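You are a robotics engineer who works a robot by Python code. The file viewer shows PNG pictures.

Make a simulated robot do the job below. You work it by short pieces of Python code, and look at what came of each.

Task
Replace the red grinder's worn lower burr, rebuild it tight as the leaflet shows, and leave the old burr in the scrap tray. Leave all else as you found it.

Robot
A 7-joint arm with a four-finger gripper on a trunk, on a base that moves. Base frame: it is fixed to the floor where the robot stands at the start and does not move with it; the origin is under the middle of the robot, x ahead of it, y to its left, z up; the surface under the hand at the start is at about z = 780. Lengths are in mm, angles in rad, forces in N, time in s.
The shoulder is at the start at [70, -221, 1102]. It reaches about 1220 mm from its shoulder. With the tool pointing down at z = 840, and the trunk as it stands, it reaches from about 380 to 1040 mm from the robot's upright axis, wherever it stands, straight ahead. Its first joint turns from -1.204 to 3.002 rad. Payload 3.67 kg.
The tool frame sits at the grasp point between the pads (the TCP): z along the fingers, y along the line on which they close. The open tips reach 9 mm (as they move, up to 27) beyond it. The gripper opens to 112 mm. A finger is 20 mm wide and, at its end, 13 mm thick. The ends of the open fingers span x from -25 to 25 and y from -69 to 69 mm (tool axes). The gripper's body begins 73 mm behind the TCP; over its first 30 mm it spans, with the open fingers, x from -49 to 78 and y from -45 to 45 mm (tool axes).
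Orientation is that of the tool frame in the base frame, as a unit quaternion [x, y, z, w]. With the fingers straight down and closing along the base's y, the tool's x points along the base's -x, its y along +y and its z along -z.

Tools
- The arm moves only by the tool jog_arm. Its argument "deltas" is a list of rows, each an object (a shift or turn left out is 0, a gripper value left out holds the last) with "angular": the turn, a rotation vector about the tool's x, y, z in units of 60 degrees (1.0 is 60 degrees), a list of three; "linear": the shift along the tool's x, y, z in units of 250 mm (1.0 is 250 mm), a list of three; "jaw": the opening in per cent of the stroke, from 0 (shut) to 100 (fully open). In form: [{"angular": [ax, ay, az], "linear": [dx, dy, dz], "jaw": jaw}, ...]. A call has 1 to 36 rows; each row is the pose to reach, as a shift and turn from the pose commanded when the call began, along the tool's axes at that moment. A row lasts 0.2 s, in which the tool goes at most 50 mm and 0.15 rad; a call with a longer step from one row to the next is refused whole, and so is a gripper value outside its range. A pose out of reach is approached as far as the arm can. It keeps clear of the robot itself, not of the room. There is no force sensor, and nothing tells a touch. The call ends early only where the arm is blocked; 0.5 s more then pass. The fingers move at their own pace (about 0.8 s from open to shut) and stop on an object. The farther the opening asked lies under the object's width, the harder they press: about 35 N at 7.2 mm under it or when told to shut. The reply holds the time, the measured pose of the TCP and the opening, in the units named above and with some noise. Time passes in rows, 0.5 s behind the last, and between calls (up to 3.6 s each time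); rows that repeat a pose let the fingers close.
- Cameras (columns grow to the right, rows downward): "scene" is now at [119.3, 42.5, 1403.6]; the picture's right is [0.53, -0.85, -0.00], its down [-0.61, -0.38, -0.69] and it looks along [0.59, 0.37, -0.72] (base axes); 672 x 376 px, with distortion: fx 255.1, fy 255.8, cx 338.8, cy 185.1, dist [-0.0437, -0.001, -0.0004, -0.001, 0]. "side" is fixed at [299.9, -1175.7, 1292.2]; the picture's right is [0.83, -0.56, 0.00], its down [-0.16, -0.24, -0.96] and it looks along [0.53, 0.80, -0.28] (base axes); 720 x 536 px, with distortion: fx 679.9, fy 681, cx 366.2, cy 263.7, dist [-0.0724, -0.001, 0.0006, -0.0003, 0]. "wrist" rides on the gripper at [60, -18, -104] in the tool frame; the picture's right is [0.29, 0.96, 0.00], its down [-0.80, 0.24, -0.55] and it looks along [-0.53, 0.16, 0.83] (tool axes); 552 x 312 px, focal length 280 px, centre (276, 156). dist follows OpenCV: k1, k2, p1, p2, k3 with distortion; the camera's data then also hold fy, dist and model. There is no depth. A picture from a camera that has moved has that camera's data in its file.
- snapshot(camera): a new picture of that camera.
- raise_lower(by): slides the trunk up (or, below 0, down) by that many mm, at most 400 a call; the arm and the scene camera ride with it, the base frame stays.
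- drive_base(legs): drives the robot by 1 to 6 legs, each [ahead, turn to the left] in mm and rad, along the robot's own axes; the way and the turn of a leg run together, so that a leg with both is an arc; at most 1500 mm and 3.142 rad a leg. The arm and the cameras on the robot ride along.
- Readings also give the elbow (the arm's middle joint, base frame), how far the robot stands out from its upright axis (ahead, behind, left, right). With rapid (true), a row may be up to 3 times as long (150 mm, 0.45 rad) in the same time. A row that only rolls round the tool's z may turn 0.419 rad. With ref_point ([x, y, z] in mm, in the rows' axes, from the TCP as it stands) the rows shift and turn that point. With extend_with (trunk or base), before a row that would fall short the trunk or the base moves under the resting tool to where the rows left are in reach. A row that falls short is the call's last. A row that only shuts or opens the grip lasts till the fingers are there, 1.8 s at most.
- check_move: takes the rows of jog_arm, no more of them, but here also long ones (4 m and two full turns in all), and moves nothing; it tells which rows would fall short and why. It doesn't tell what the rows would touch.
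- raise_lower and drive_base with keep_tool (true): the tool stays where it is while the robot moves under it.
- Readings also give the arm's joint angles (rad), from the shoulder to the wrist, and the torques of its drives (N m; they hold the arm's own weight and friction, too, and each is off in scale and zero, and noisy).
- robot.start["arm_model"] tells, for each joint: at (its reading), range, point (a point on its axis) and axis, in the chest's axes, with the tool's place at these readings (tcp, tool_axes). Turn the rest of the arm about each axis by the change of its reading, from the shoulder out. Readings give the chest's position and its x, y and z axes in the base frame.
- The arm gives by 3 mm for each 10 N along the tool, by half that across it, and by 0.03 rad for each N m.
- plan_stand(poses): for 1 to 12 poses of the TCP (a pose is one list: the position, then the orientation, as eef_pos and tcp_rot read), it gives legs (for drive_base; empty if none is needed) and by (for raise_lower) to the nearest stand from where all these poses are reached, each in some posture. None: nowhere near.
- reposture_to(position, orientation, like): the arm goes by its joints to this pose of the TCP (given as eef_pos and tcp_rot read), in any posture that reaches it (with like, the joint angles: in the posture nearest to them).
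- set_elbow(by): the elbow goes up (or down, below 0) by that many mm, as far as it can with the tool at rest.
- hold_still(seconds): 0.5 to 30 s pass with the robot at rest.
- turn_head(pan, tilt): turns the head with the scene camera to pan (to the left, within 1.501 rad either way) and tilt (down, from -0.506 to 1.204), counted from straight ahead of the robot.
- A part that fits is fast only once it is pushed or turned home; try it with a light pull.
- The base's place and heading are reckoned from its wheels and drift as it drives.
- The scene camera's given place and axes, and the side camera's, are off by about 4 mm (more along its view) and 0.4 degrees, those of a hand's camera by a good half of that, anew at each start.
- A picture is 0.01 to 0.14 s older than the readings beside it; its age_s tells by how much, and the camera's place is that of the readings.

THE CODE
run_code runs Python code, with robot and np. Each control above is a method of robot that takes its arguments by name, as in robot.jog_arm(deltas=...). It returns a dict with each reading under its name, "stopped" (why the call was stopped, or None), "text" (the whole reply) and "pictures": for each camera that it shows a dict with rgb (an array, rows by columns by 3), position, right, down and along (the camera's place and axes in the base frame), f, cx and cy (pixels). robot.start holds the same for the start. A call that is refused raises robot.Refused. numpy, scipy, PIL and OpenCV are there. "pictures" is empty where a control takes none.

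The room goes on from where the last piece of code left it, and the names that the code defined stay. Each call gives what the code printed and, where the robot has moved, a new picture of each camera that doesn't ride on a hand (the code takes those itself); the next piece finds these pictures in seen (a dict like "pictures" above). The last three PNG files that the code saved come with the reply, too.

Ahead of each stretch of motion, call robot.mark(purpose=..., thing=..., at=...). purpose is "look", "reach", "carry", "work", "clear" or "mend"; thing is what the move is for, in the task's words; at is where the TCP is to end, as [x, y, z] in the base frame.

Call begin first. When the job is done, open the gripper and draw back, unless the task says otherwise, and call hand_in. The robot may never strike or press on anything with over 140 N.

Request:
begin()

```text
The code runs in /workdir/runs/start0.
time_s: 0.0
eef_pos: [616.0, -196.2, 1084.6]
tcp_rot: [0.0, 1.0, 0.0, 0.0]
gripper_width: 112.1
joint angles: [2.88, 0.136, 0.147, 2.047, -0.222, -0.864, 0.253]
joint torques: [22.21, -2.48, 4.04, -15.28, 0.2, -0.13, -0.04]
elbow: [239.5, -288.6, 1591.3]
trunk travel left (down, up): [-550.0, 290.0]
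robot x, y, heading: [0.0, -2.1, 0.002]
stands out: [680.0, 280.0, 300.0, 356.0]
chest position: [-0.8, 0.1, 1101.1]
chest axes: [[1.0, 0.0, -0.0001], [0.0, 1.0, 0.0003], [0.0001, -0.0003, 1.0]]
head pan, tilt: [0.557, 0.803]
at 0 s; pictures: scene, side
```

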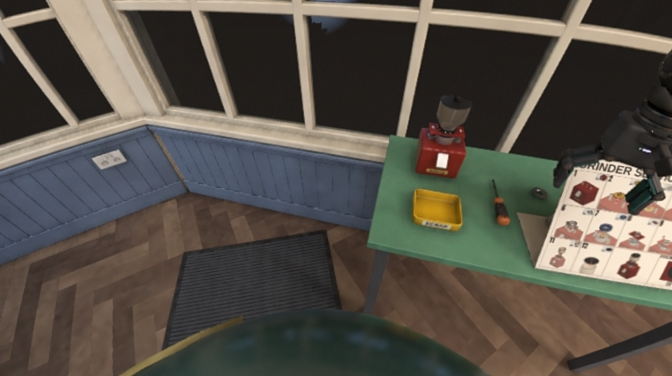

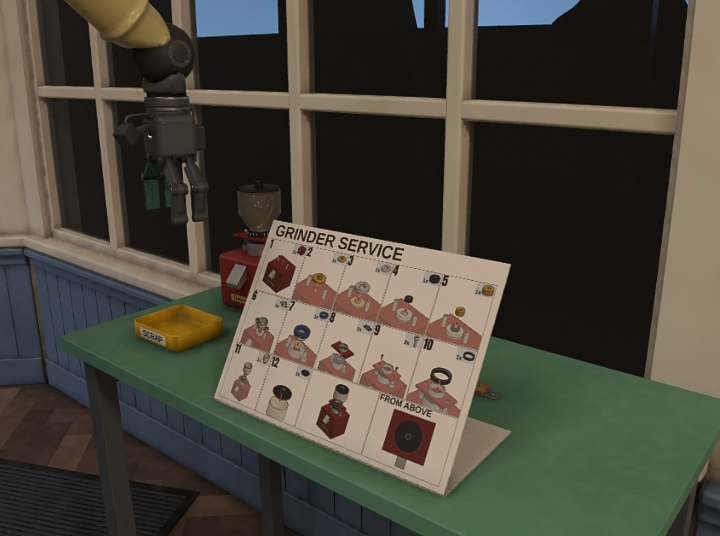

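```python
from PIL import Image
import cv2
print({k:(v if k!='pictures' and k!='text' else '') for k,v in robot.start.items()})
P=robot.start['pictures']
for k,v in P.items(): print(k,{a:b for a,b in v.items() if a!='rgb'})
def save(rgb,name,box=None,s=3):
    im=Image.fromarray(np.asarray(rgb).astype(np.uint8))
    if box: im=im.crop(box)
    im=im.resize((int(im.width*s),int(im.height*s)),Image.LANCZOS); im.save(name)
save(P['side']['rgb'],'a.png',(200,200,530,510),4)
r=robot.snapshot(camera='wrist')
print(r.keys())
w=r['pictures']['wrist']
print({a:b for a,b in w.items() if a!='rgb'})
save(w['rgb'],'b.png',None,2)
save(P['scene']['rgb'],'c.png',(360,70,672,310),4)
```

```text
{'stopped': None, 'text': '', 'time_s': 0.0, 'eef_pos': [616.0, -196.2, 1084.6], 'tcp_rot': [0.0, 1.0, 0.0, 0.0], 'gripper_width': 112.1, 'joint angles': [2.88, 0.136, 0.147, 2.047, -0.222, -0.864, 0.253], 'joint torques': [22.21, -2.48, 4.04, -15.28, 0.2, -0.13, -0.04], 'elbow': [239.5, -288.6, 1591.3], 'trunk travel left (down, up)': [-550.0, 290.0], 'robot x, y, heading': [0.0, -2.1, 0.002], 'stands out': [680.0, 280.0, 300.0, 356.0], 'chest position': [-0.8, 0.1, 1101.1], 'chest axes': [[1.0, 0.0, -0.0001], [0.0, 1.0, 0.0003], [0.0001, -0.0003, 1.0]], 'head pan, tilt': [0.557, 0.803], 'pictures': '', 'arm_model': {'at': [2.88049, 0.13579, 0.14696, 2.04779, -0.22148, -0.86394, 0.25342], 'range': [[-1.15192, 2.96706], [-0.40143, 2.56563], [-2.56563, 2.56563], [0.03491, 2.51327], [-2.86234, 2.86234], [-2.00713, 2.00713], [-3.00197, 3.00197]], 'point': [[69.9, -135.8, 0.1], [69.9, -221.1, 0.2], [109.7, -242.2, 149.5], [237.9, -286.0, 489.3], [375.4, -258.7, 416.7], [615.7, -196.4, 204.8], [615.7, -196.4, 149.8]], 'axis': [[0.0, -1.0, 0.0003], [0.9662, -0.0001, -0.258], [0.2556, -0.135, 0.9573],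 [-0.107, 0.9802, 0.1668], [0.7362, 0.1908, -0.6493], [0.2512, -0.9679, 0.0003], [0.0003, -0.0003, -1.0]], 'slides': [False, False, False, False, False, False, False], 'tcp': [615.8, -196.5, -16.7], 'tool_axes': [[-1.0, -0.0005, -0.0003], [-0.0005, 1.0, -0.0003], [0.0003, -0.0003, -1.0]]}}
scene {'position': array([ 119.3,   42.5, 1403.6]), 'right': array([ 5.278e-01, -8.494e-01, -3.000e-04]), 'down': array([-0.6111, -0.3794, -0.6946]), 'along': array([ 0.5899,  0.3668, -0.7193]), 'f': 255.1, 'cx': 338.8, 'cy': 185.1, 'fy': 255.8, 'dist': array([-0.0437, -0.001 , -0.0004, -0.001 ,  0.    ]), 'model': 'radial', 'age_s': 0.05}
wrist {'position': array([ 555.9, -215.9, 1188.6]), 'right': array([-2.876e-01,  9.578e-01,  5.000e-04]), 'down': array([0.7978, 0.2393, 0.5534]), 'along': array([ 0.5299,  0.1595, -0.8329]), 'f': 279.9, 'cx': 276.0, 'cy': 156.0, 'age_s': 0.025}
side {'position': array([  299.9, -1175.7,  1292.2]), 'right': array([ 0.8315, -0.5556,  0.    ]), 'down': array([-0.1576, -0.2358, -0.9589]), 'along': array([ 0.5328,  0.7973, -0.2836]), 'f': 679.9, 'cx': 366.2, 'cy': 263.7, 'fy': 681.0, 'dist': array([-0.0724, -0.001 ,  0.0006, -0.0003,  0.    ]), 'model': 'radial', 'age_s': 0.038}
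dict_keys(['stopped', 'text', 'taken', 'pictures'])
{'position': array([ 555.9, -215.9, 1188.6]), 'right': array([-2.876e-01,  9.578e-01,  5.000e-04]), 'down': array([0.7978, 0.2393, 0.5534]), 'along': array([ 0.5299,  0.1595, -0.8329]), 'f': 279.9, 'cx': 276.0, 'cy': 156.0, 'age_s': 0.025}
at 0 s; pictures: a.png, b.png, c.png
```

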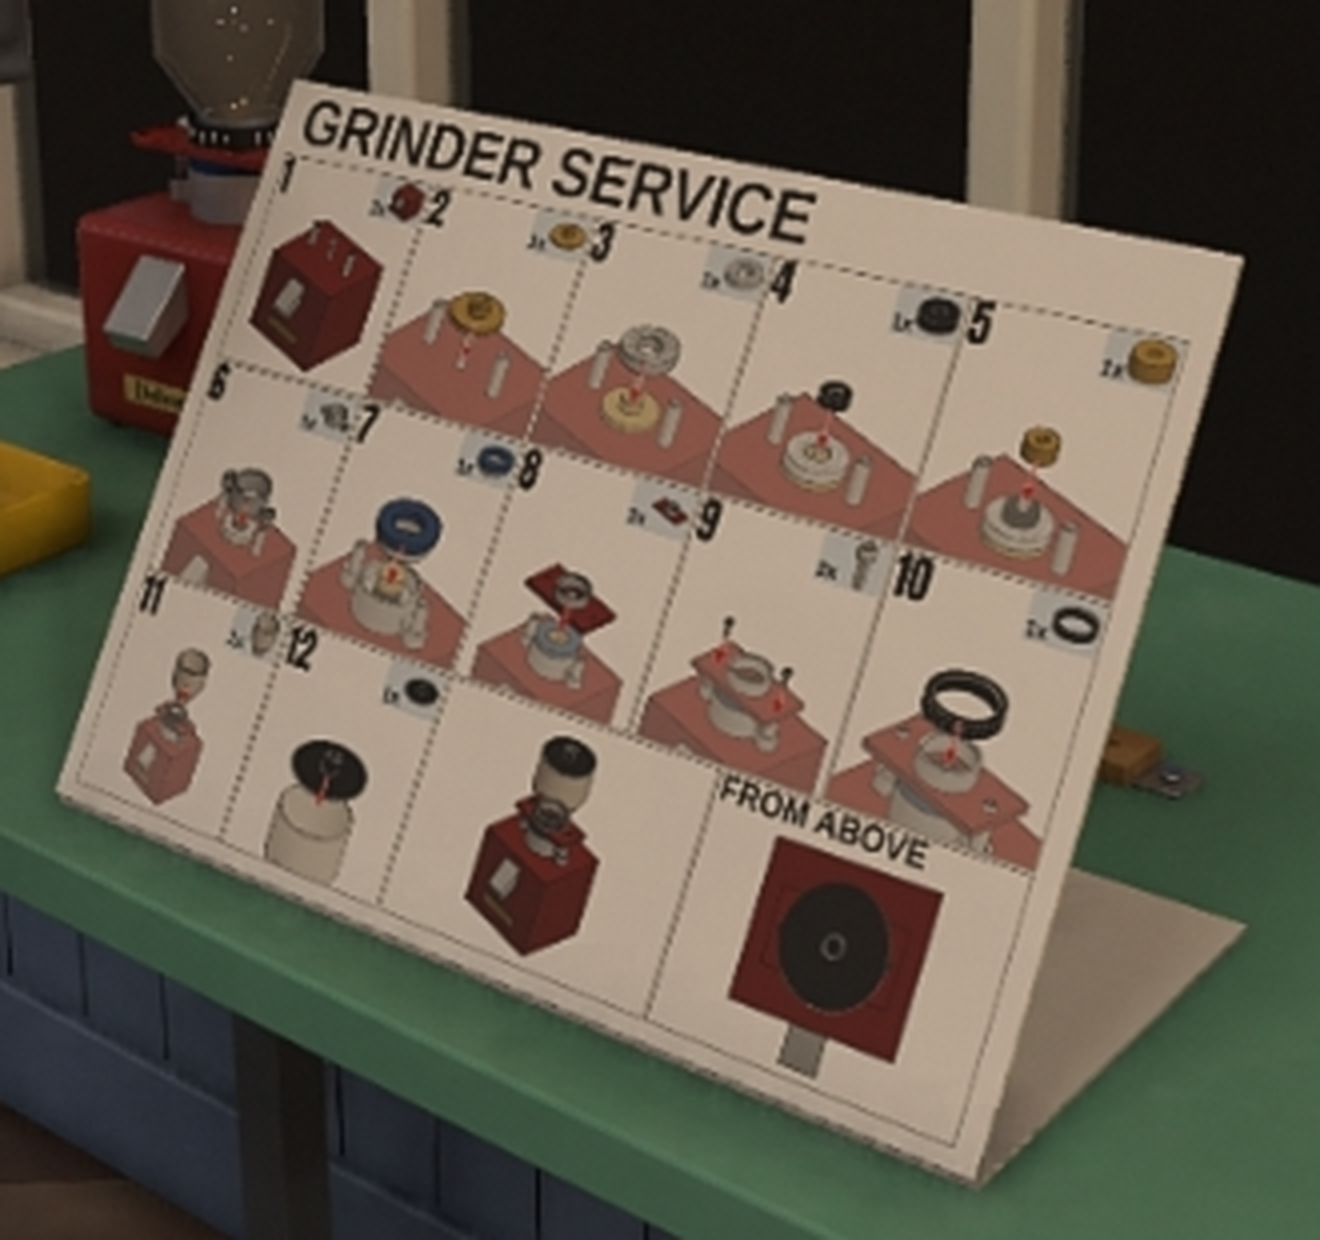

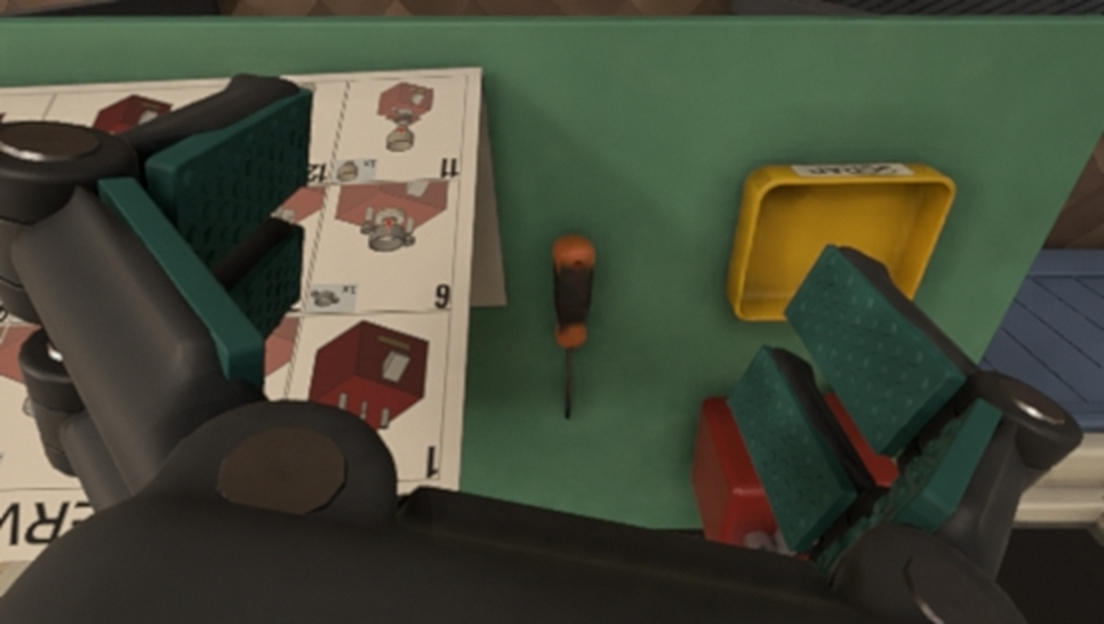

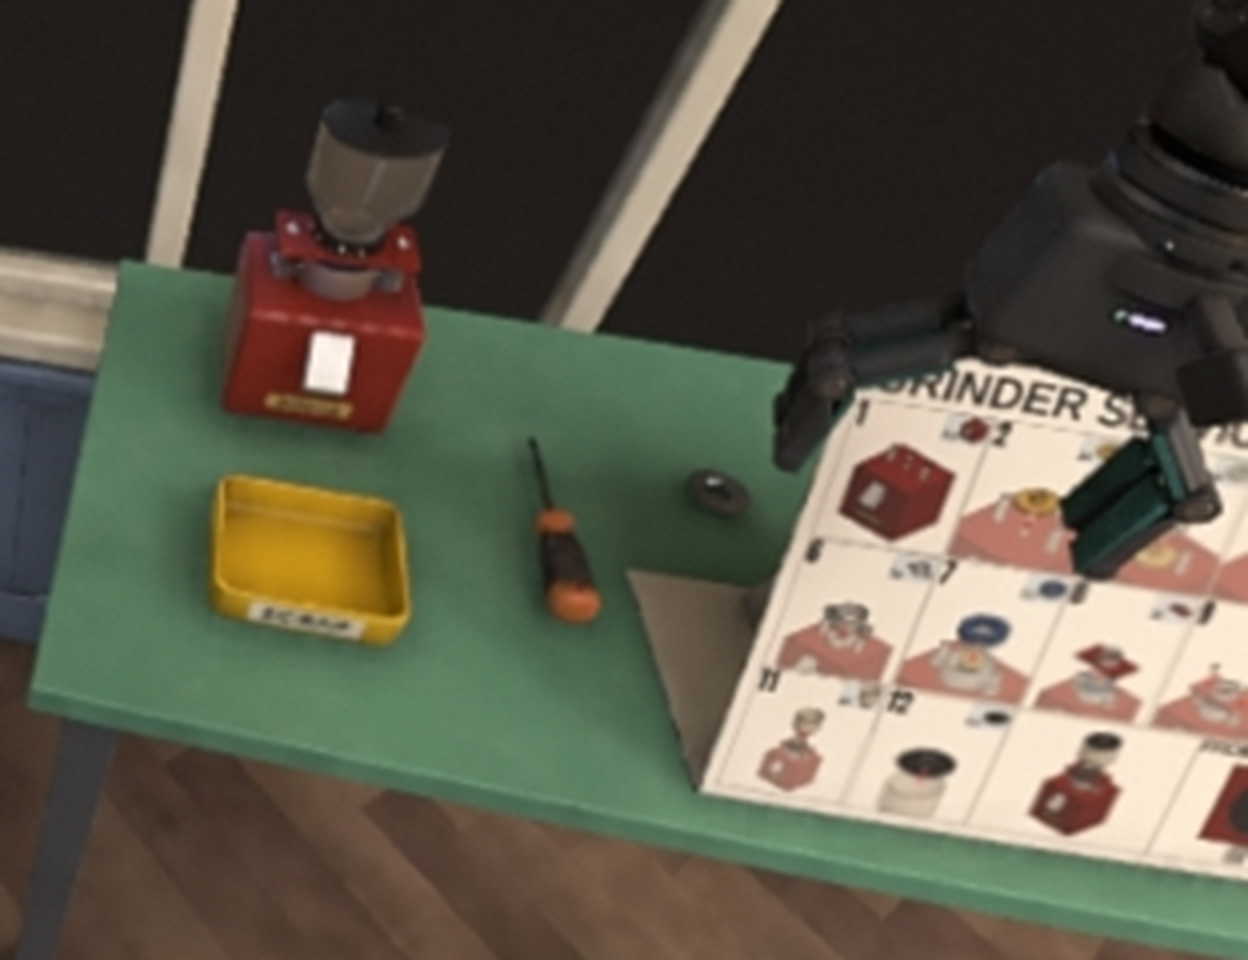

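```python
from scipy.spatial.transform import Rotation as Rot
def snap(cam,n=1):
    ps=[robot.snapshot(camera=cam)['pictures'][cam] for i in range(n)]
    p=dict(ps[-1]); p['rgb']=np.mean([q['rgb'].astype(float) for q in ps],0)
    for k in ['position','right','down','along']:
        p[k]=np.mean([q[k] for q in ps],0)
    return p
def KD(p):
    K=np.array([[p['f'],0,p['cx']],[0,p.get('fy',p['f']),p['cy']],[0,0,1.]])
    return K,np.array(p.get('dist',np.zeros(5)),float)
def RM(p): return np.array([p['right'],p['down'],p['along']])
def ray(p,u,v):
    K,D=KD(p)
    x=cv2.undistortPoints(np.array([[[u,v]]],float),K,D)[0,0]
    d=RM(p).T@np.array([x[0],x[1],1]); return d/np.linalg.norm(d)
def onz(p,u,v,z):
    d=ray(p,u,v); o=p['position']; return o+d*(z-o[2])/d[2]
def proj(p,X):
    K,D=KD(p); X=np.atleast_2d(np.array(X,float))
    Xc=(X-p['position'])@RM(p).T
    return cv2.projectPoints(Xc,np.zeros(3),np.zeros(3),K,D)[0][:,0].squeeze()
def tri(obs):
    A=np.zeros((3,3));b=np.zeros(3)
    for p,u,v in obs:
        d=ray(p,u,v);M=np.eye(3)-np.outer(d,d);A+=M;b+=M@p['position']
    X=np.linalg.solve(A,b)
    return X,[np.round(proj(p,X)-[u,v],1) for p,u,v in obs]
def save(rgb,name,box=None,s=3,g=1.0):
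    a=np.clip(255*(np.clip(np.asarray(rgb,float),0,255)/255)**g,0,255)
    im=Image.fromarray(a.astype(np.uint8))
    if box: im=im.crop(box)
    im=im.resize((int(im.width*s),int(im.height*s)),Image.BICUBIC); im.save(name)
sd0=snap('side',12); sc0=snap('scene',12); wr0=snap('wrist',8)
save(sd0['rgb'],'a.png',(250,230,400,400),8,0.8)
save(sd0['rgb'],'b.png',(360,250,510,420),8,0.8)
save(sd0['rgb'],'c.png',(200,170,320,320),8,0.7)
```

```text
at 0 s; pictures: a.png, b.png, c.png
```

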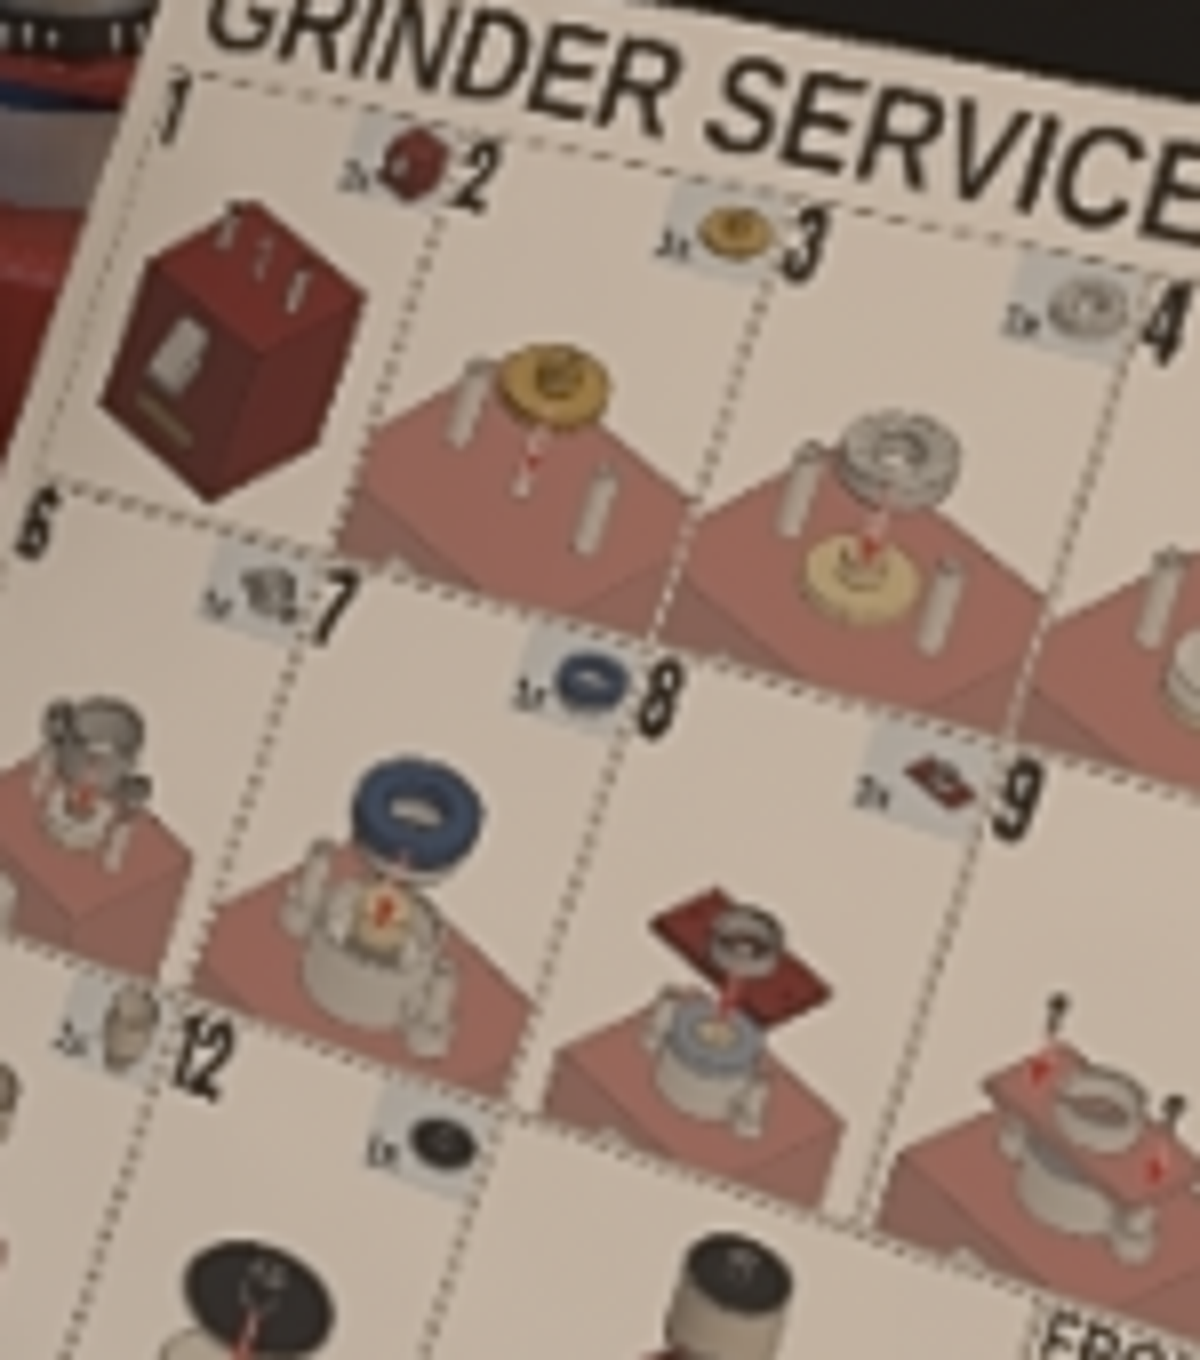

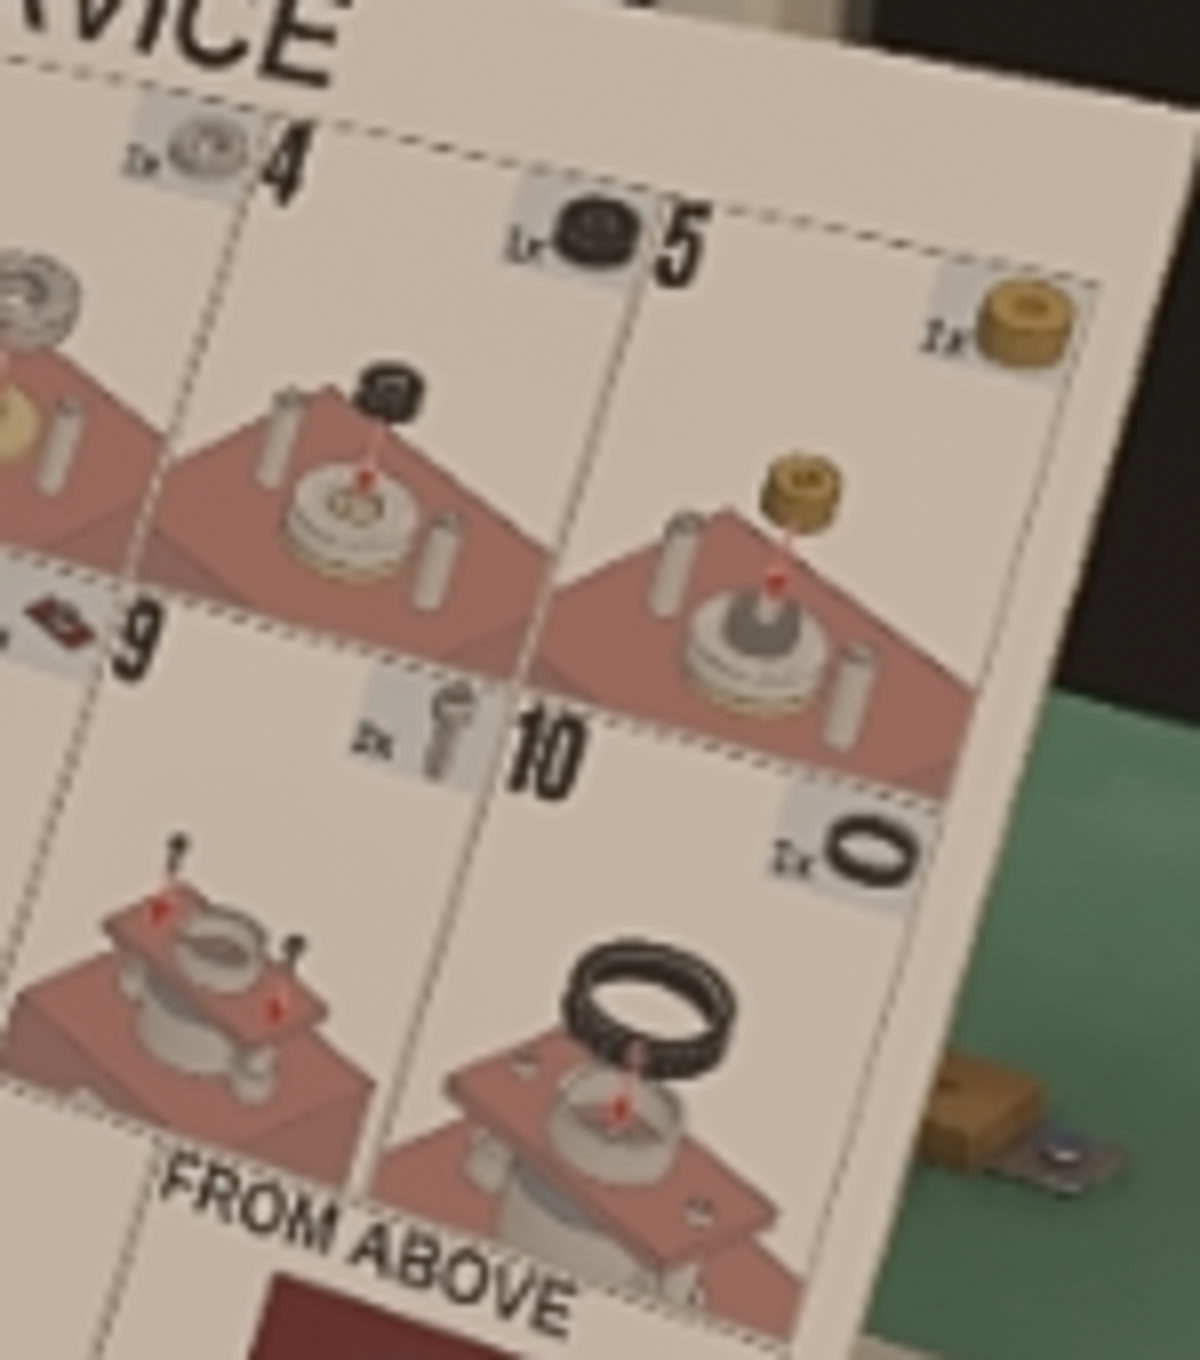

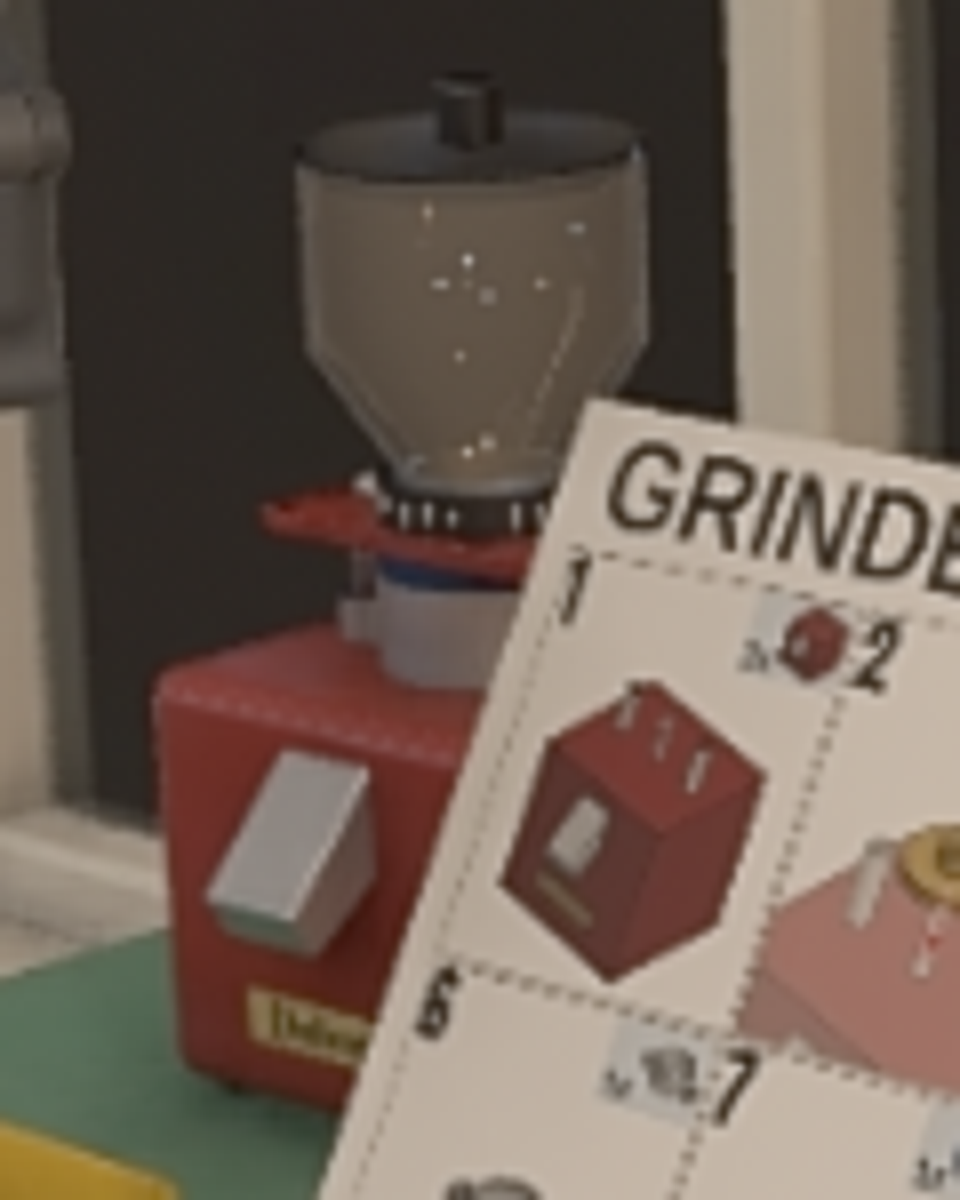

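```python
np.set_printoptions(precision=1,suppress=True,linewidth=160)
def S(x,y): return 360+x/4-.5,70+y/4-.5
for n,(x,y) in dict(tabFL=(30,690),tabBL=(122,262),tabF2=(1248,930),tabB2=(790,365),grFL=(225,410),grFR=(385,430),trayFL=(213,610),trayFR=(400,645),sdTip=(532,440),sdEnd=(578,615),burr=(717,497),leafFL=(702,793),leafBL=(628,570)).items():
    print(n,onz(sc0,*S(x,y),780))
def C(x,y): return 200+x/8-.5,170+y/8-.5
print('knob top',tri([(sc0,*S(390,108)),(sd0,*C(467,78))]))
print('lid',tri([(sc0,*S(385,128)),(sd0,*C(470,145))]))
print('body TFL',tri([(sc0,*S(238,312)),(sd0,*C(160,690))]))
print('plate FL',tri([(sc0,*S(281,247)),(sd0,*C(262,515))]))
print('screw L',tri([(sc0,*S(294,227)),(sd0,*C(365,482))]))
print('leaf TL',tri([(sd0,273.5,220),(sc0,*S(868,350))]))
for n,(u,v) in dict(leafFL=(214,399),leafFR=(445,496),leafBR=(511,431),tool=(493,395)).items(): print(n,onz(sd0,u,v,780))
save(sc0['rgb'],'a.png',(400,85,490,185),12,0.8)
save(sc0['rgb'],'b.png',(480,160,600,260),10,0.7)
```

```text
tabFL [484.5 176.5 780. ]
tabBL [992.8 331.6 780. ]
tabF2 [ 727.8 -584.8  780. ]
tabB2 [1191.5 -293.9  780. ]
grFL [832. 160. 780.]
grFR [883.1  29.3 780. ]
trayFL [617.4  91.3 780. ]
trayFR [659.8 -38.  780. ]
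sdTip [940.7 -87.  780. ]
sdEnd [ 758.6 -149.3  780. ]
burr [ 953.8 -237.5  780. ]
leafFL [ 647.2 -244.4  780. ]
leafBL [ 826.5 -178.2  780. ]
knob top (array([ 890.7,  115.6, 1058.3]), [array([ 0.4, -0.8]), array([-0.4,  1. ])])
lid (array([ 890.6,  114.5, 1041.8]), [array([ 0.2, -0.5]), array([-0.2,  0.6])])
body TFL (array([818.5, 169.8, 894.3]), [array([-0. ,  0.1]), array([ 0.1, -0.1])])
plate FL (array([846.1, 156. , 943.7]), [array([-0.3,  0.7]), array([ 0.5, -1. ])])
screw L (array([875.2, 155.1, 947.9]), [array([-0.1,  0.3]), array([ 0.2, -0.5])])
leaf TL (array([ 775.6, -191.6, 1046.3]), [array([ 0., -0.]), array([ 0., -0.])])
leafFL [ 638.3 -232.3  780. ]
leafFR [ 780.5 -632.2  780. ]
leafBR [ 960.9 -566.4  780. ]
tool [1018.1 -469.2  780. ]
at 0 s; pictures: a.png, b.png
```

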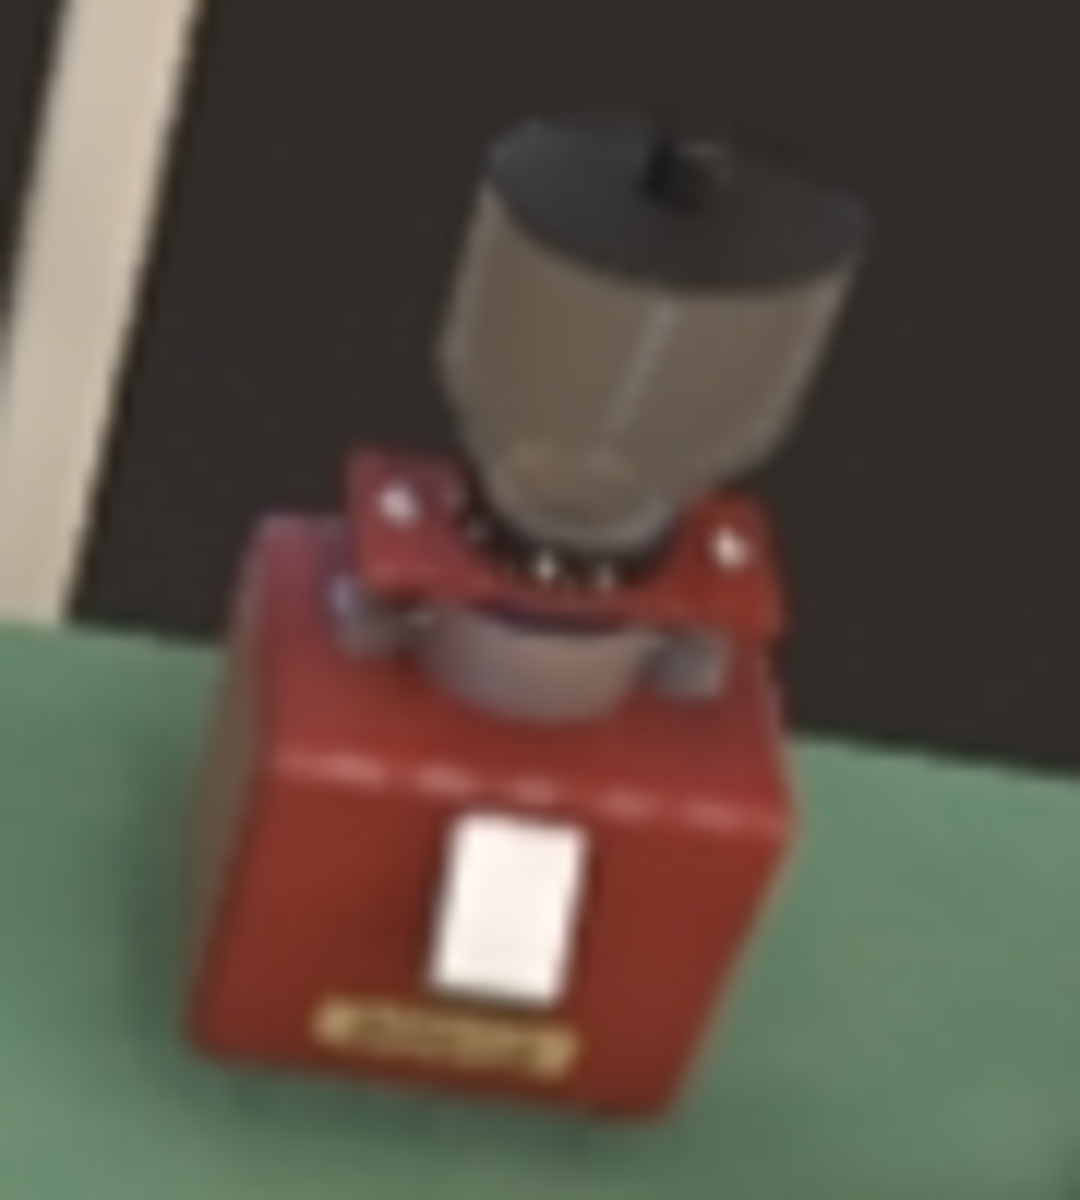

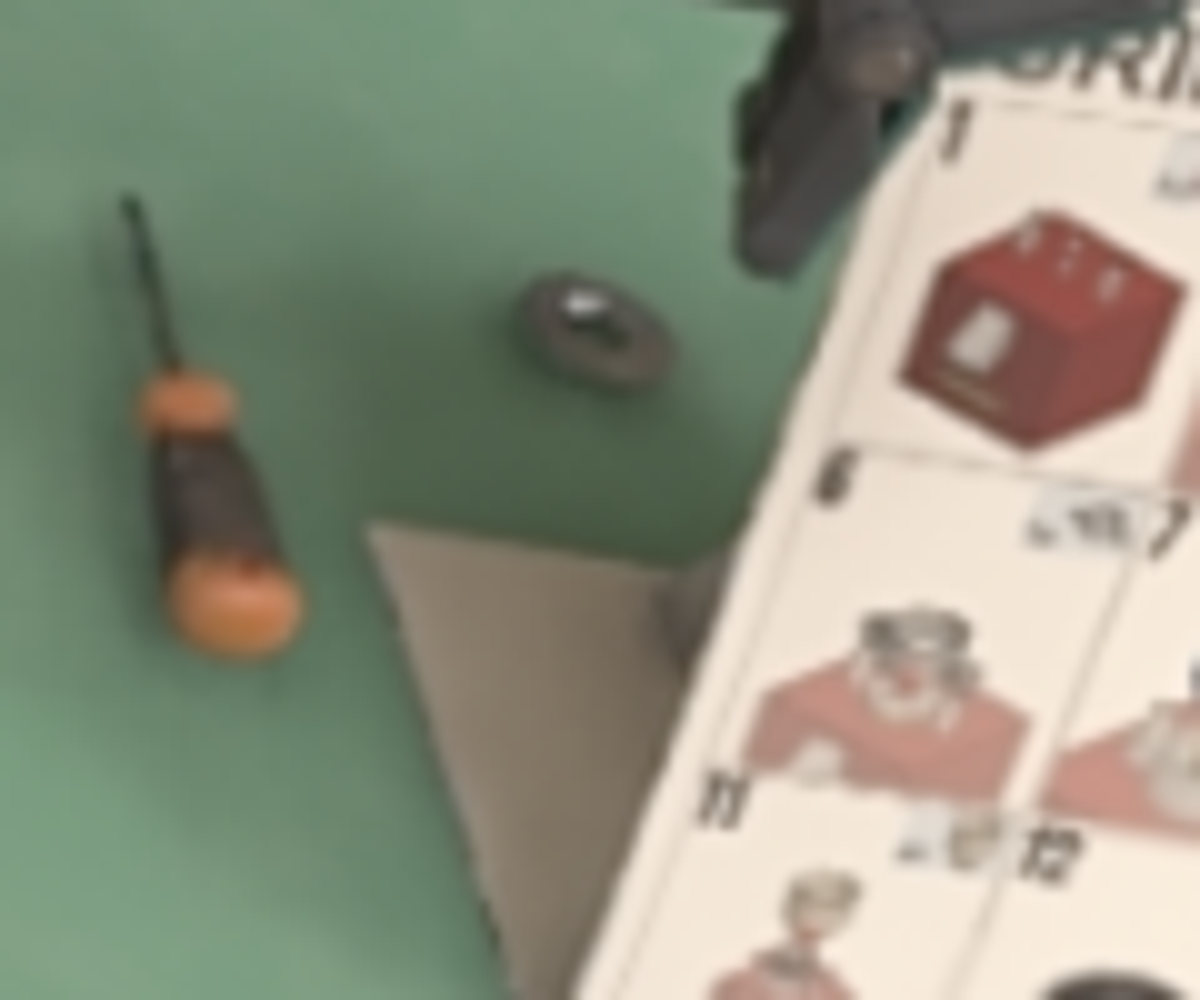

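```python
from scipy.optimize import least_squares
AM=robot.start['arm_model']
q0=np.array(AM['at']);PT=np.array(AM['point']);AX=np.array(AM['axis']);AX/=np.linalg.norm(AX,axis=1)[:,None];RG=np.array(AM['range'])
def fk(q,chest=(np.array([-0.8,0.1,1101.1]),np.eye(3)),pts=False):
    R=np.eye(3);t=np.zeros(3);J=[]
    for i in range(7):
        J.append(R@PT[i]+t)
        Ri=Rot.from_rotvec(AX[i]*(q[i]-q0[i])).as_matrix()
        t=R@(PT[i]-Ri@PT[i])+t;R=R@Ri
    p=R@np.array(AM['tcp'])+t;Rt=R@np.array(AM['tool_axes']).T
    c,C_=chest
    if pts: return [C_@j+c for j in J]
    return C_@p+c,C_@Rt
def ik(p,R,chest,qs=q0):
    def f(q):
        a,B=fk(q,chest);return np.r_[(a-p),300*Rot.from_matrix(B@R.T).as_rotvec(),0.5*(q-qs)]
    s=least_squares(f,np.clip(qs,RG[:,0]+.01,RG[:,1]-.01),bounds=(RG[:,0],RG[:,1]));return s.x,np.linalg.norm(s.fun[:6])
TH=0.309
E1=np.array([np.cos(TH),np.sin(TH),0]);E2=np.array([-np.sin(TH),np.cos(TH),0]);EZ=np.array([0,0,1.])
def T(a,b,z): return a*E1+b*E2+z*EZ
def toT(p): return np.array([p@E1,p@E2,p[2]])
R0=np.diag([-1.,1,-1])
def Rz(a): return Rot.from_rotvec([0,0,a]).as_matrix()
def Ry(a): return Rot.from_rotvec([0,a,0]).as_matrix()
def Rx(a): return Rot.from_rotvec([a,0,0]).as_matrix()
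def down(yaw,pitch=0): return Rz(TH+yaw)@Ry(-pitch)@R0
np.set_printoptions(precision=2)
for d,h in [(0,0),(70,0.3),(110,0.3)]:
    ch=(np.array([d*np.cos(h/2),d*np.sin(h/2),1101.]),Rz(h))
    print(d,h)
    for n,p,R in [('gr',T(882,-162,910),down(0)),('grhi',T(882,-162,1180),down(0)),('cone',T(882,-120,1120),down(np.pi-.4,.4)),('front',T(570,-100,790),down(0)),('back',T(980,-350,790),down(0)),('burr',T(836,-516,790),down(0)),('sd',T(705,-372,812),down(0,1.2))]:
        q,e=ik(p,R,ch);J=fk(q,ch,True);print(' ',n,q,round(e,1),toT(J[3]))
```

```text
0 0
  gr [ 2.16 -0.25  0.34  1.12 -0.17 -1.03  0.17] 0.0 [ 457.93 -229.77 1348.98]
  grhi [ 2.35 -0.24  0.37  0.89 -0.11 -1.44  0.13] 0.0 [ 404.9  -220.18 1428.42]
  cone [ 2.   -0.25  0.67  0.46 -0.27 -1.92 -2.5 ] 0.0 [ 488.15 -230.63 1282.24]
  front [ 2.43 -0.32  0.43  2.03 -0.16 -0.35  0.37] 0.0 [ 381.63 -166.59 1449.44]
  back [ 1.69 -0.15  0.22  0.44 -0.21 -1.26 -0.07] 0.0 [ 514.32 -308.71 1126.34]
  burr [ 1.99  0.14  0.21  1.11 -0.31 -0.91 -0.16] 0.0 [ 442.15 -442.27 1278.31]
  sd [ 2.17  0.14  0.13  2.11 -0.28  1.08 -0.17] 0.0 [ 404.89 -431.76 1360.58]
70 0.3
  gr [ 2.36  0.03  0.18  1.6  -0.21 -0.78  0.25] 0.0 [ 527.53 -245.95 1446.18]
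  grhi [ 2.62  0.05  0.22  1.42 -0.16 -1.22  0.21] 0.0 [ 428.27 -254.71 1532.89]
  cone [ 2.25  0.33  0.78  1.24 -0.46 -1.61 -2.22] 0.0 [ 542.59 -380.39 1393.46]
  front [ 2.48 -0.18  0.25  2.33 -0.11 -0.13  0.4 ] 0.0 [ 478.25 -134.6  1482.76]
  back [ 2.06  0.23  0.12  1.24 -0.29 -0.84  0.04] 0.0 [ 600.34 -353.19 1307.44]
  burr [ 2.26  0.48 -0.04  1.57 -0.43 -0.67 -0.07] 0.0 [ 512.8  -478.22 1366.24]
  sd [ 2.26  0.54 -0.1   2.38 -0.37  1.29 -0.33] 0.0 [ 500.92 -507.11 1354.21]
110 0.3
  gr [ 2.42  0.02  0.19  1.71 -0.21 -0.73  0.28] 0.0 [ 547.75 -248.42 1466.95]
  grhi [ 2.69  0.06  0.23  1.54 -0.16 -1.18  0.23] 0.0 [ 436.12 -262.52 1552.55]
  cone [ 2.29  0.38  0.8   1.37 -0.47 -1.56 -2.15] 0.0 [ 562.59 -410.01 1406.86]
  front [ 2.51 -0.21  0.28  2.41 -0.08 -0.07  0.42] 0.0 [ 506.62 -124.81 1488.02]
  back [ 2.12  0.24  0.1   1.39 -0.31 -0.76  0.07] 0.0 [ 625.04 -362.36 1336.43]
  burr [ 2.32  0.48 -0.08  1.68 -0.46 -0.61 -0.04] 0.0 [ 535.72 -486.53 1386.59]
  sd [ 2.25  0.59 -0.11  2.46 -0.4   1.36 -0.39] 0.0 [ 530.8  -534.25 1344.25]
at 0 s; pictures: none, as the robot has not moved
```

```python
robot.mark(purpose='reach',thing='red grinder',at=[696,8,1085])
r=robot.drive_base(legs=[[50,0.305]])
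print(r['text'])
robot.mark(purpose='look',thing='red grinder and the parts on the table',at=list(r['eef_pos']))
r=robot.turn_head(pan=-0.2,tilt=0.68)
print(r['text'])
wr1=snap('wrist',6); sc1=snap('scene',8); sd1=snap('side',8)
save(wr1['rgb'],'a.png',None,2,0.8)
save(sc1['rgb'],'b.png',(200,60,520,320),4,0.8)
```

```text
time_s: 1.4
eef_pos: [696.1, 2.3, 1087.3]
tcp_rot: [-0.151, 0.989, 0.0, 0.0]
gripper_width: 112.1
joint angles: [2.882, 0.134, 0.147, 2.047, -0.222, -0.866, 0.253]
joint torques: [21.63, -3.49, 4.77, -15.42, 0.26, -0.05, 0.02]
elbow: [365.4, -194.8, 1591.4]
trunk travel left (down, up): [-550.0, 290.0]
robot x, y, heading: [48.3, 7.1, 0.308]
stands out: [679.0, 280.0, 300.0, 357.0]
chest position: [50.4, 6.6, 1101.8]
chest axes: [[0.9545, 0.2982, 0.0006], [-0.2982, 0.9545, 0.0009], [-0.0003, -0.001, 1.0]]
head pan, tilt: [0.557, 0.803]
time_s: 2.9
eef_pos: [696.4, 2.6, 1086.8]
tcp_rot: [-0.15, 0.989, 0.0, 0.0]
gripper_width: 112.1
joint angles: [2.882, 0.136, 0.147, 2.047, -0.222, -0.864, 0.253]
joint torques: [21.97, -3.1, 4.38, -15.46, 0.2, -0.09, 0.0]
elbow: [362.7, -195.2, 1590.8]
trunk travel left (down, up): [-550.0, 290.0]
robot x, y, heading: [48.1, 7.0, 0.306]
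stands out: [680.0, 280.0, 300.0, 356.0]
chest position: [50.0, 7.1, 1102.2]
chest axes: [[0.9548, 0.2973, -0.0001], [-0.2973, 0.9548, 0.0003], [0.0002, -0.0002, 1.0]]
head pan, tilt: [-0.201, 0.682]
at 3 s; pictures: scene, side, a.png, b.png
```

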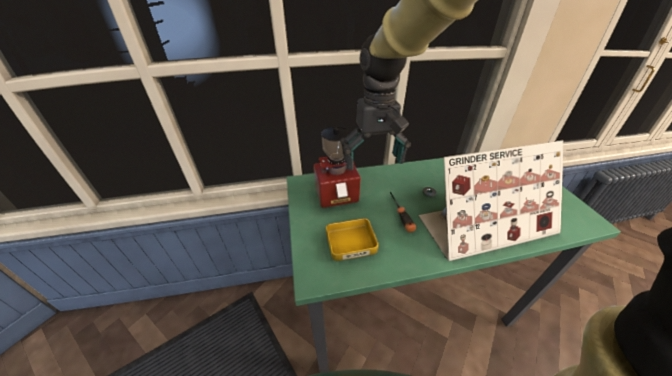

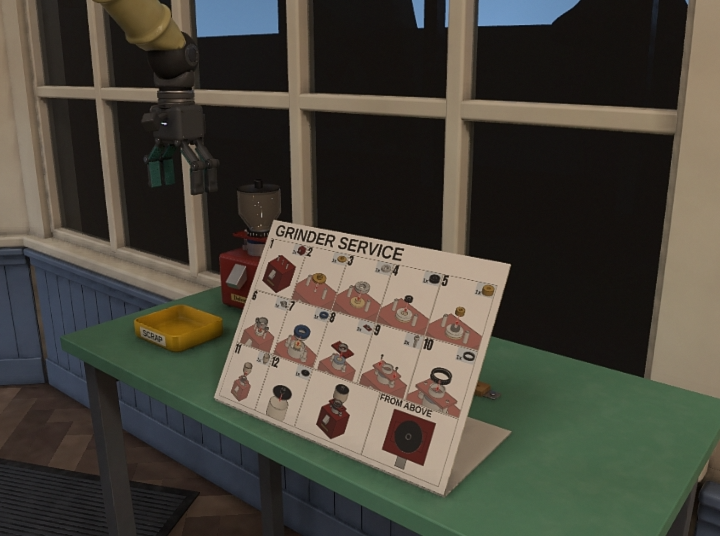

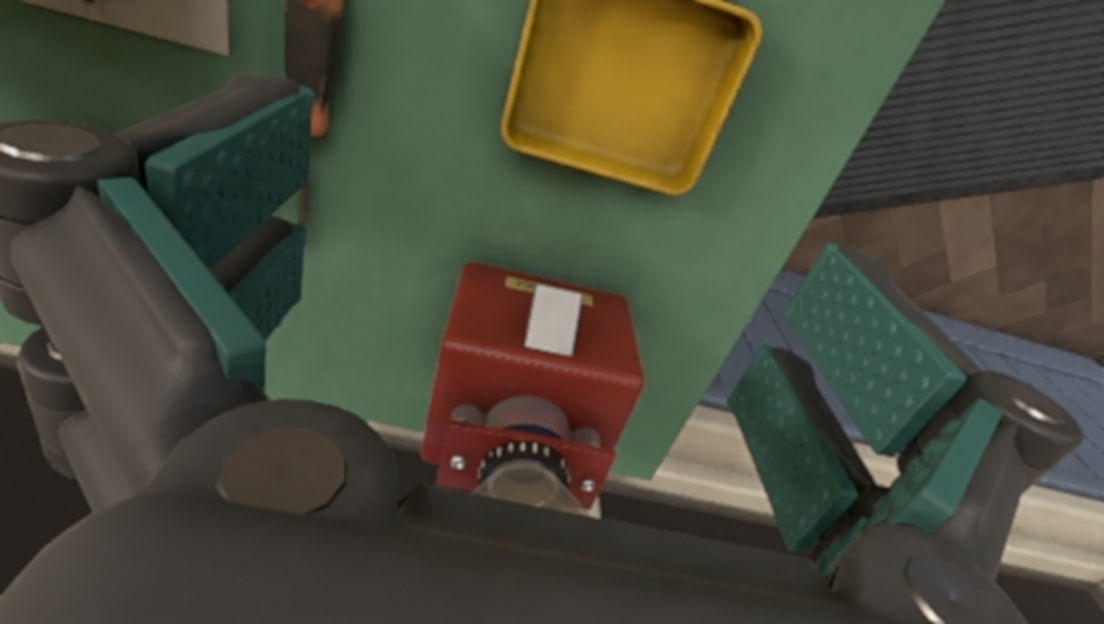

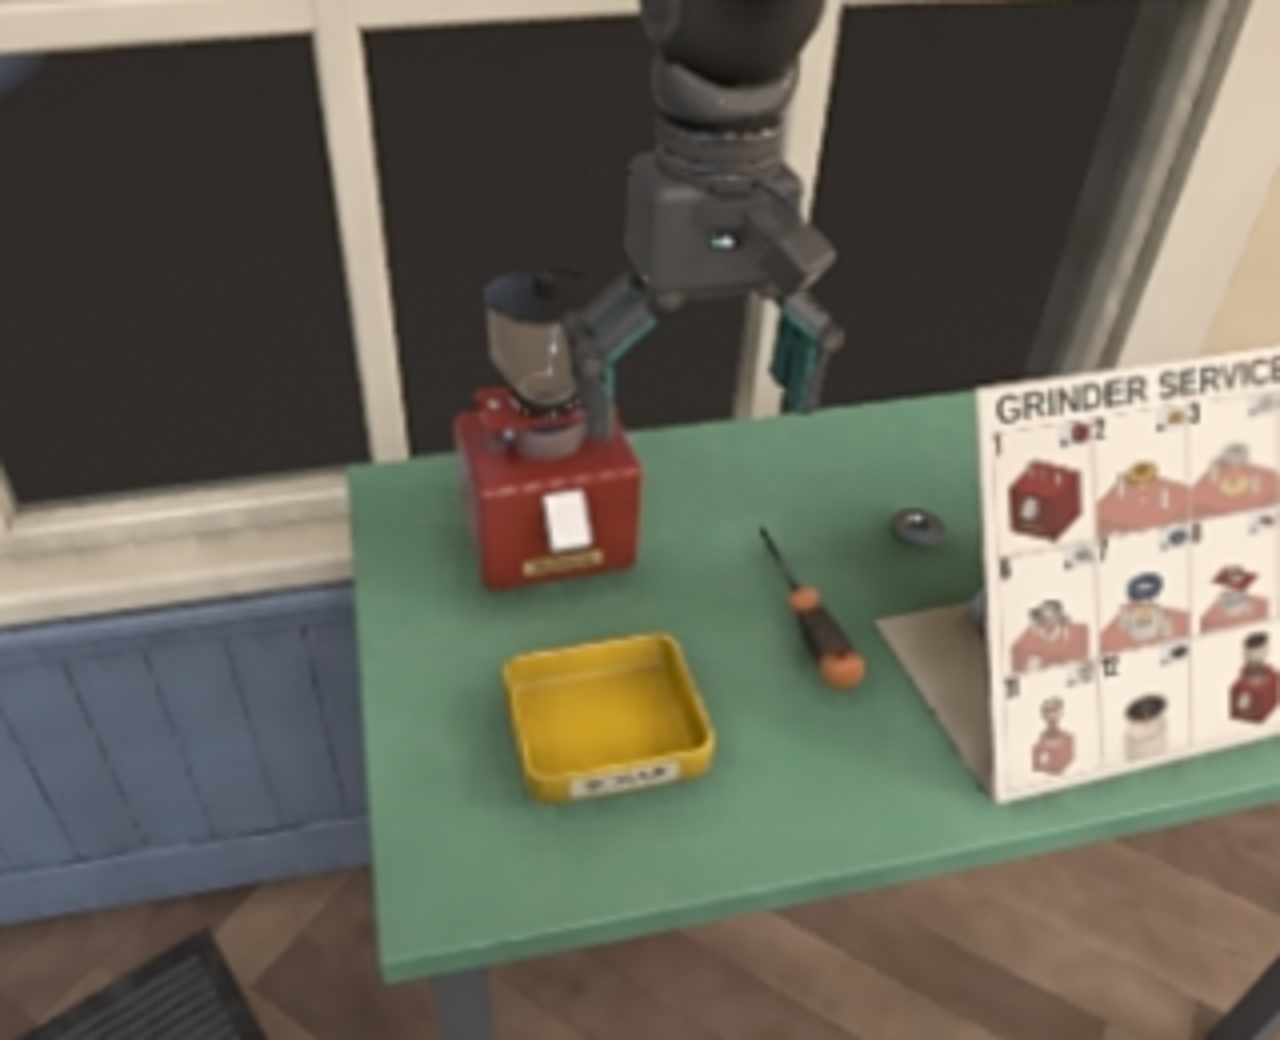

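```python
save(wr1['rgb'],'a.png',(205,180,325,270),10,0.7)
def W(x,y,s=2,o=(0,0)): return o[0]+x/s-.5,o[1]+y/s-.5
def S1(x,y): return W(x,y,4,(200,60))
X,e=tri([(wr1,*W(588,485)),(sc0,*W(397,503,12,(400,85))),(sd0,*C(365,482)),(sc1,*S1(494,405))]);print('screwL',X,toT(X),e)
X2,e=tri([(wr1,*W(458,463)),(sc0,*W(728,548,12,(400,85)))]);print('screwR',X2,toT(X2),e)
for z in [945,948,951]:
    a=onz(wr1,*W(588,485),z);b=onz(wr1,*W(458,463),z);print(z,toT(a),toT(b),toT((a+b)/2),np.linalg.norm(a-b))
# hopper from side picture
ax=(X+X2)/2
def sidez(u,v,ax=ax):
    d=ray(sd0,u,v);o=sd0['position'];n=ax-o;n[2]=0;n/=np.linalg.norm(n)
    p=o+d*((ax-o)@n)/(d@n);return np.cross(n,p-ax)[2].round(1),p[2].round(1)
for n,(x,y) in dict(knobL=(435,80),knobR=(500,80),lidL=(295,152),lidR=(645,140),cylL=(305,352),cylR=(650,340),neckL=(392,470),ringLt=(378,480),ringLb=(380,515),chL=(380,575),chLb=(383,665)).items(): print(n,sidez(*C(x,y)))
```

```text
screwL [876.15 154.17 947.26] [ 881.54 -119.57  947.26] [array([ 2.1, -0.3]), array([0.6, 0.3]), array([ 0.8, -0.2]), array([-0.2, -0.1])]
screwR [913.54  74.53 941.53] [ 892.93 -206.81  941.53] [array([0.1, 0.2]), array([0. , 0.1])]
945 [ 885.51 -120.94  945.  ] [ 888.59 -207.23  945.  ] [ 887.05 -164.09  945.  ] 86.35252961416782
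948 [ 882.06 -122.25  948.  ] [ 885.11 -207.49  948.  ] [ 883.59 -164.87  948.  ] 85.29125313386258
951 [ 878.62 -123.56  951.  ] [ 881.63 -207.74  951.  ] [ 880.12 -165.65  951.  ] 84.22997665355743
knobL (np.float64(11.6), np.float64(1060.1))
knobR (np.float64(-5.1), np.float64(1059.6))
lidL (np.float64(48.5), np.float64(1042.4))
lidR (np.float64(-42.1), np.float64(1042.7))
cylL (np.float64(48.6), np.float64(989.3))
cylR (np.float64(-41.6), np.float64(989.3))
neckL (np.float64(27.5), np.float64(956.7))
ringLt (np.float64(31.3), np.float64(954.1))
ringLb (np.float64(31.2), np.float64(944.6))
chL (np.float64(32.0), np.float64(928.2))
chLb (np.float64(32.4), np.float64(903.4))
at 3 s; pictures: a.png
```

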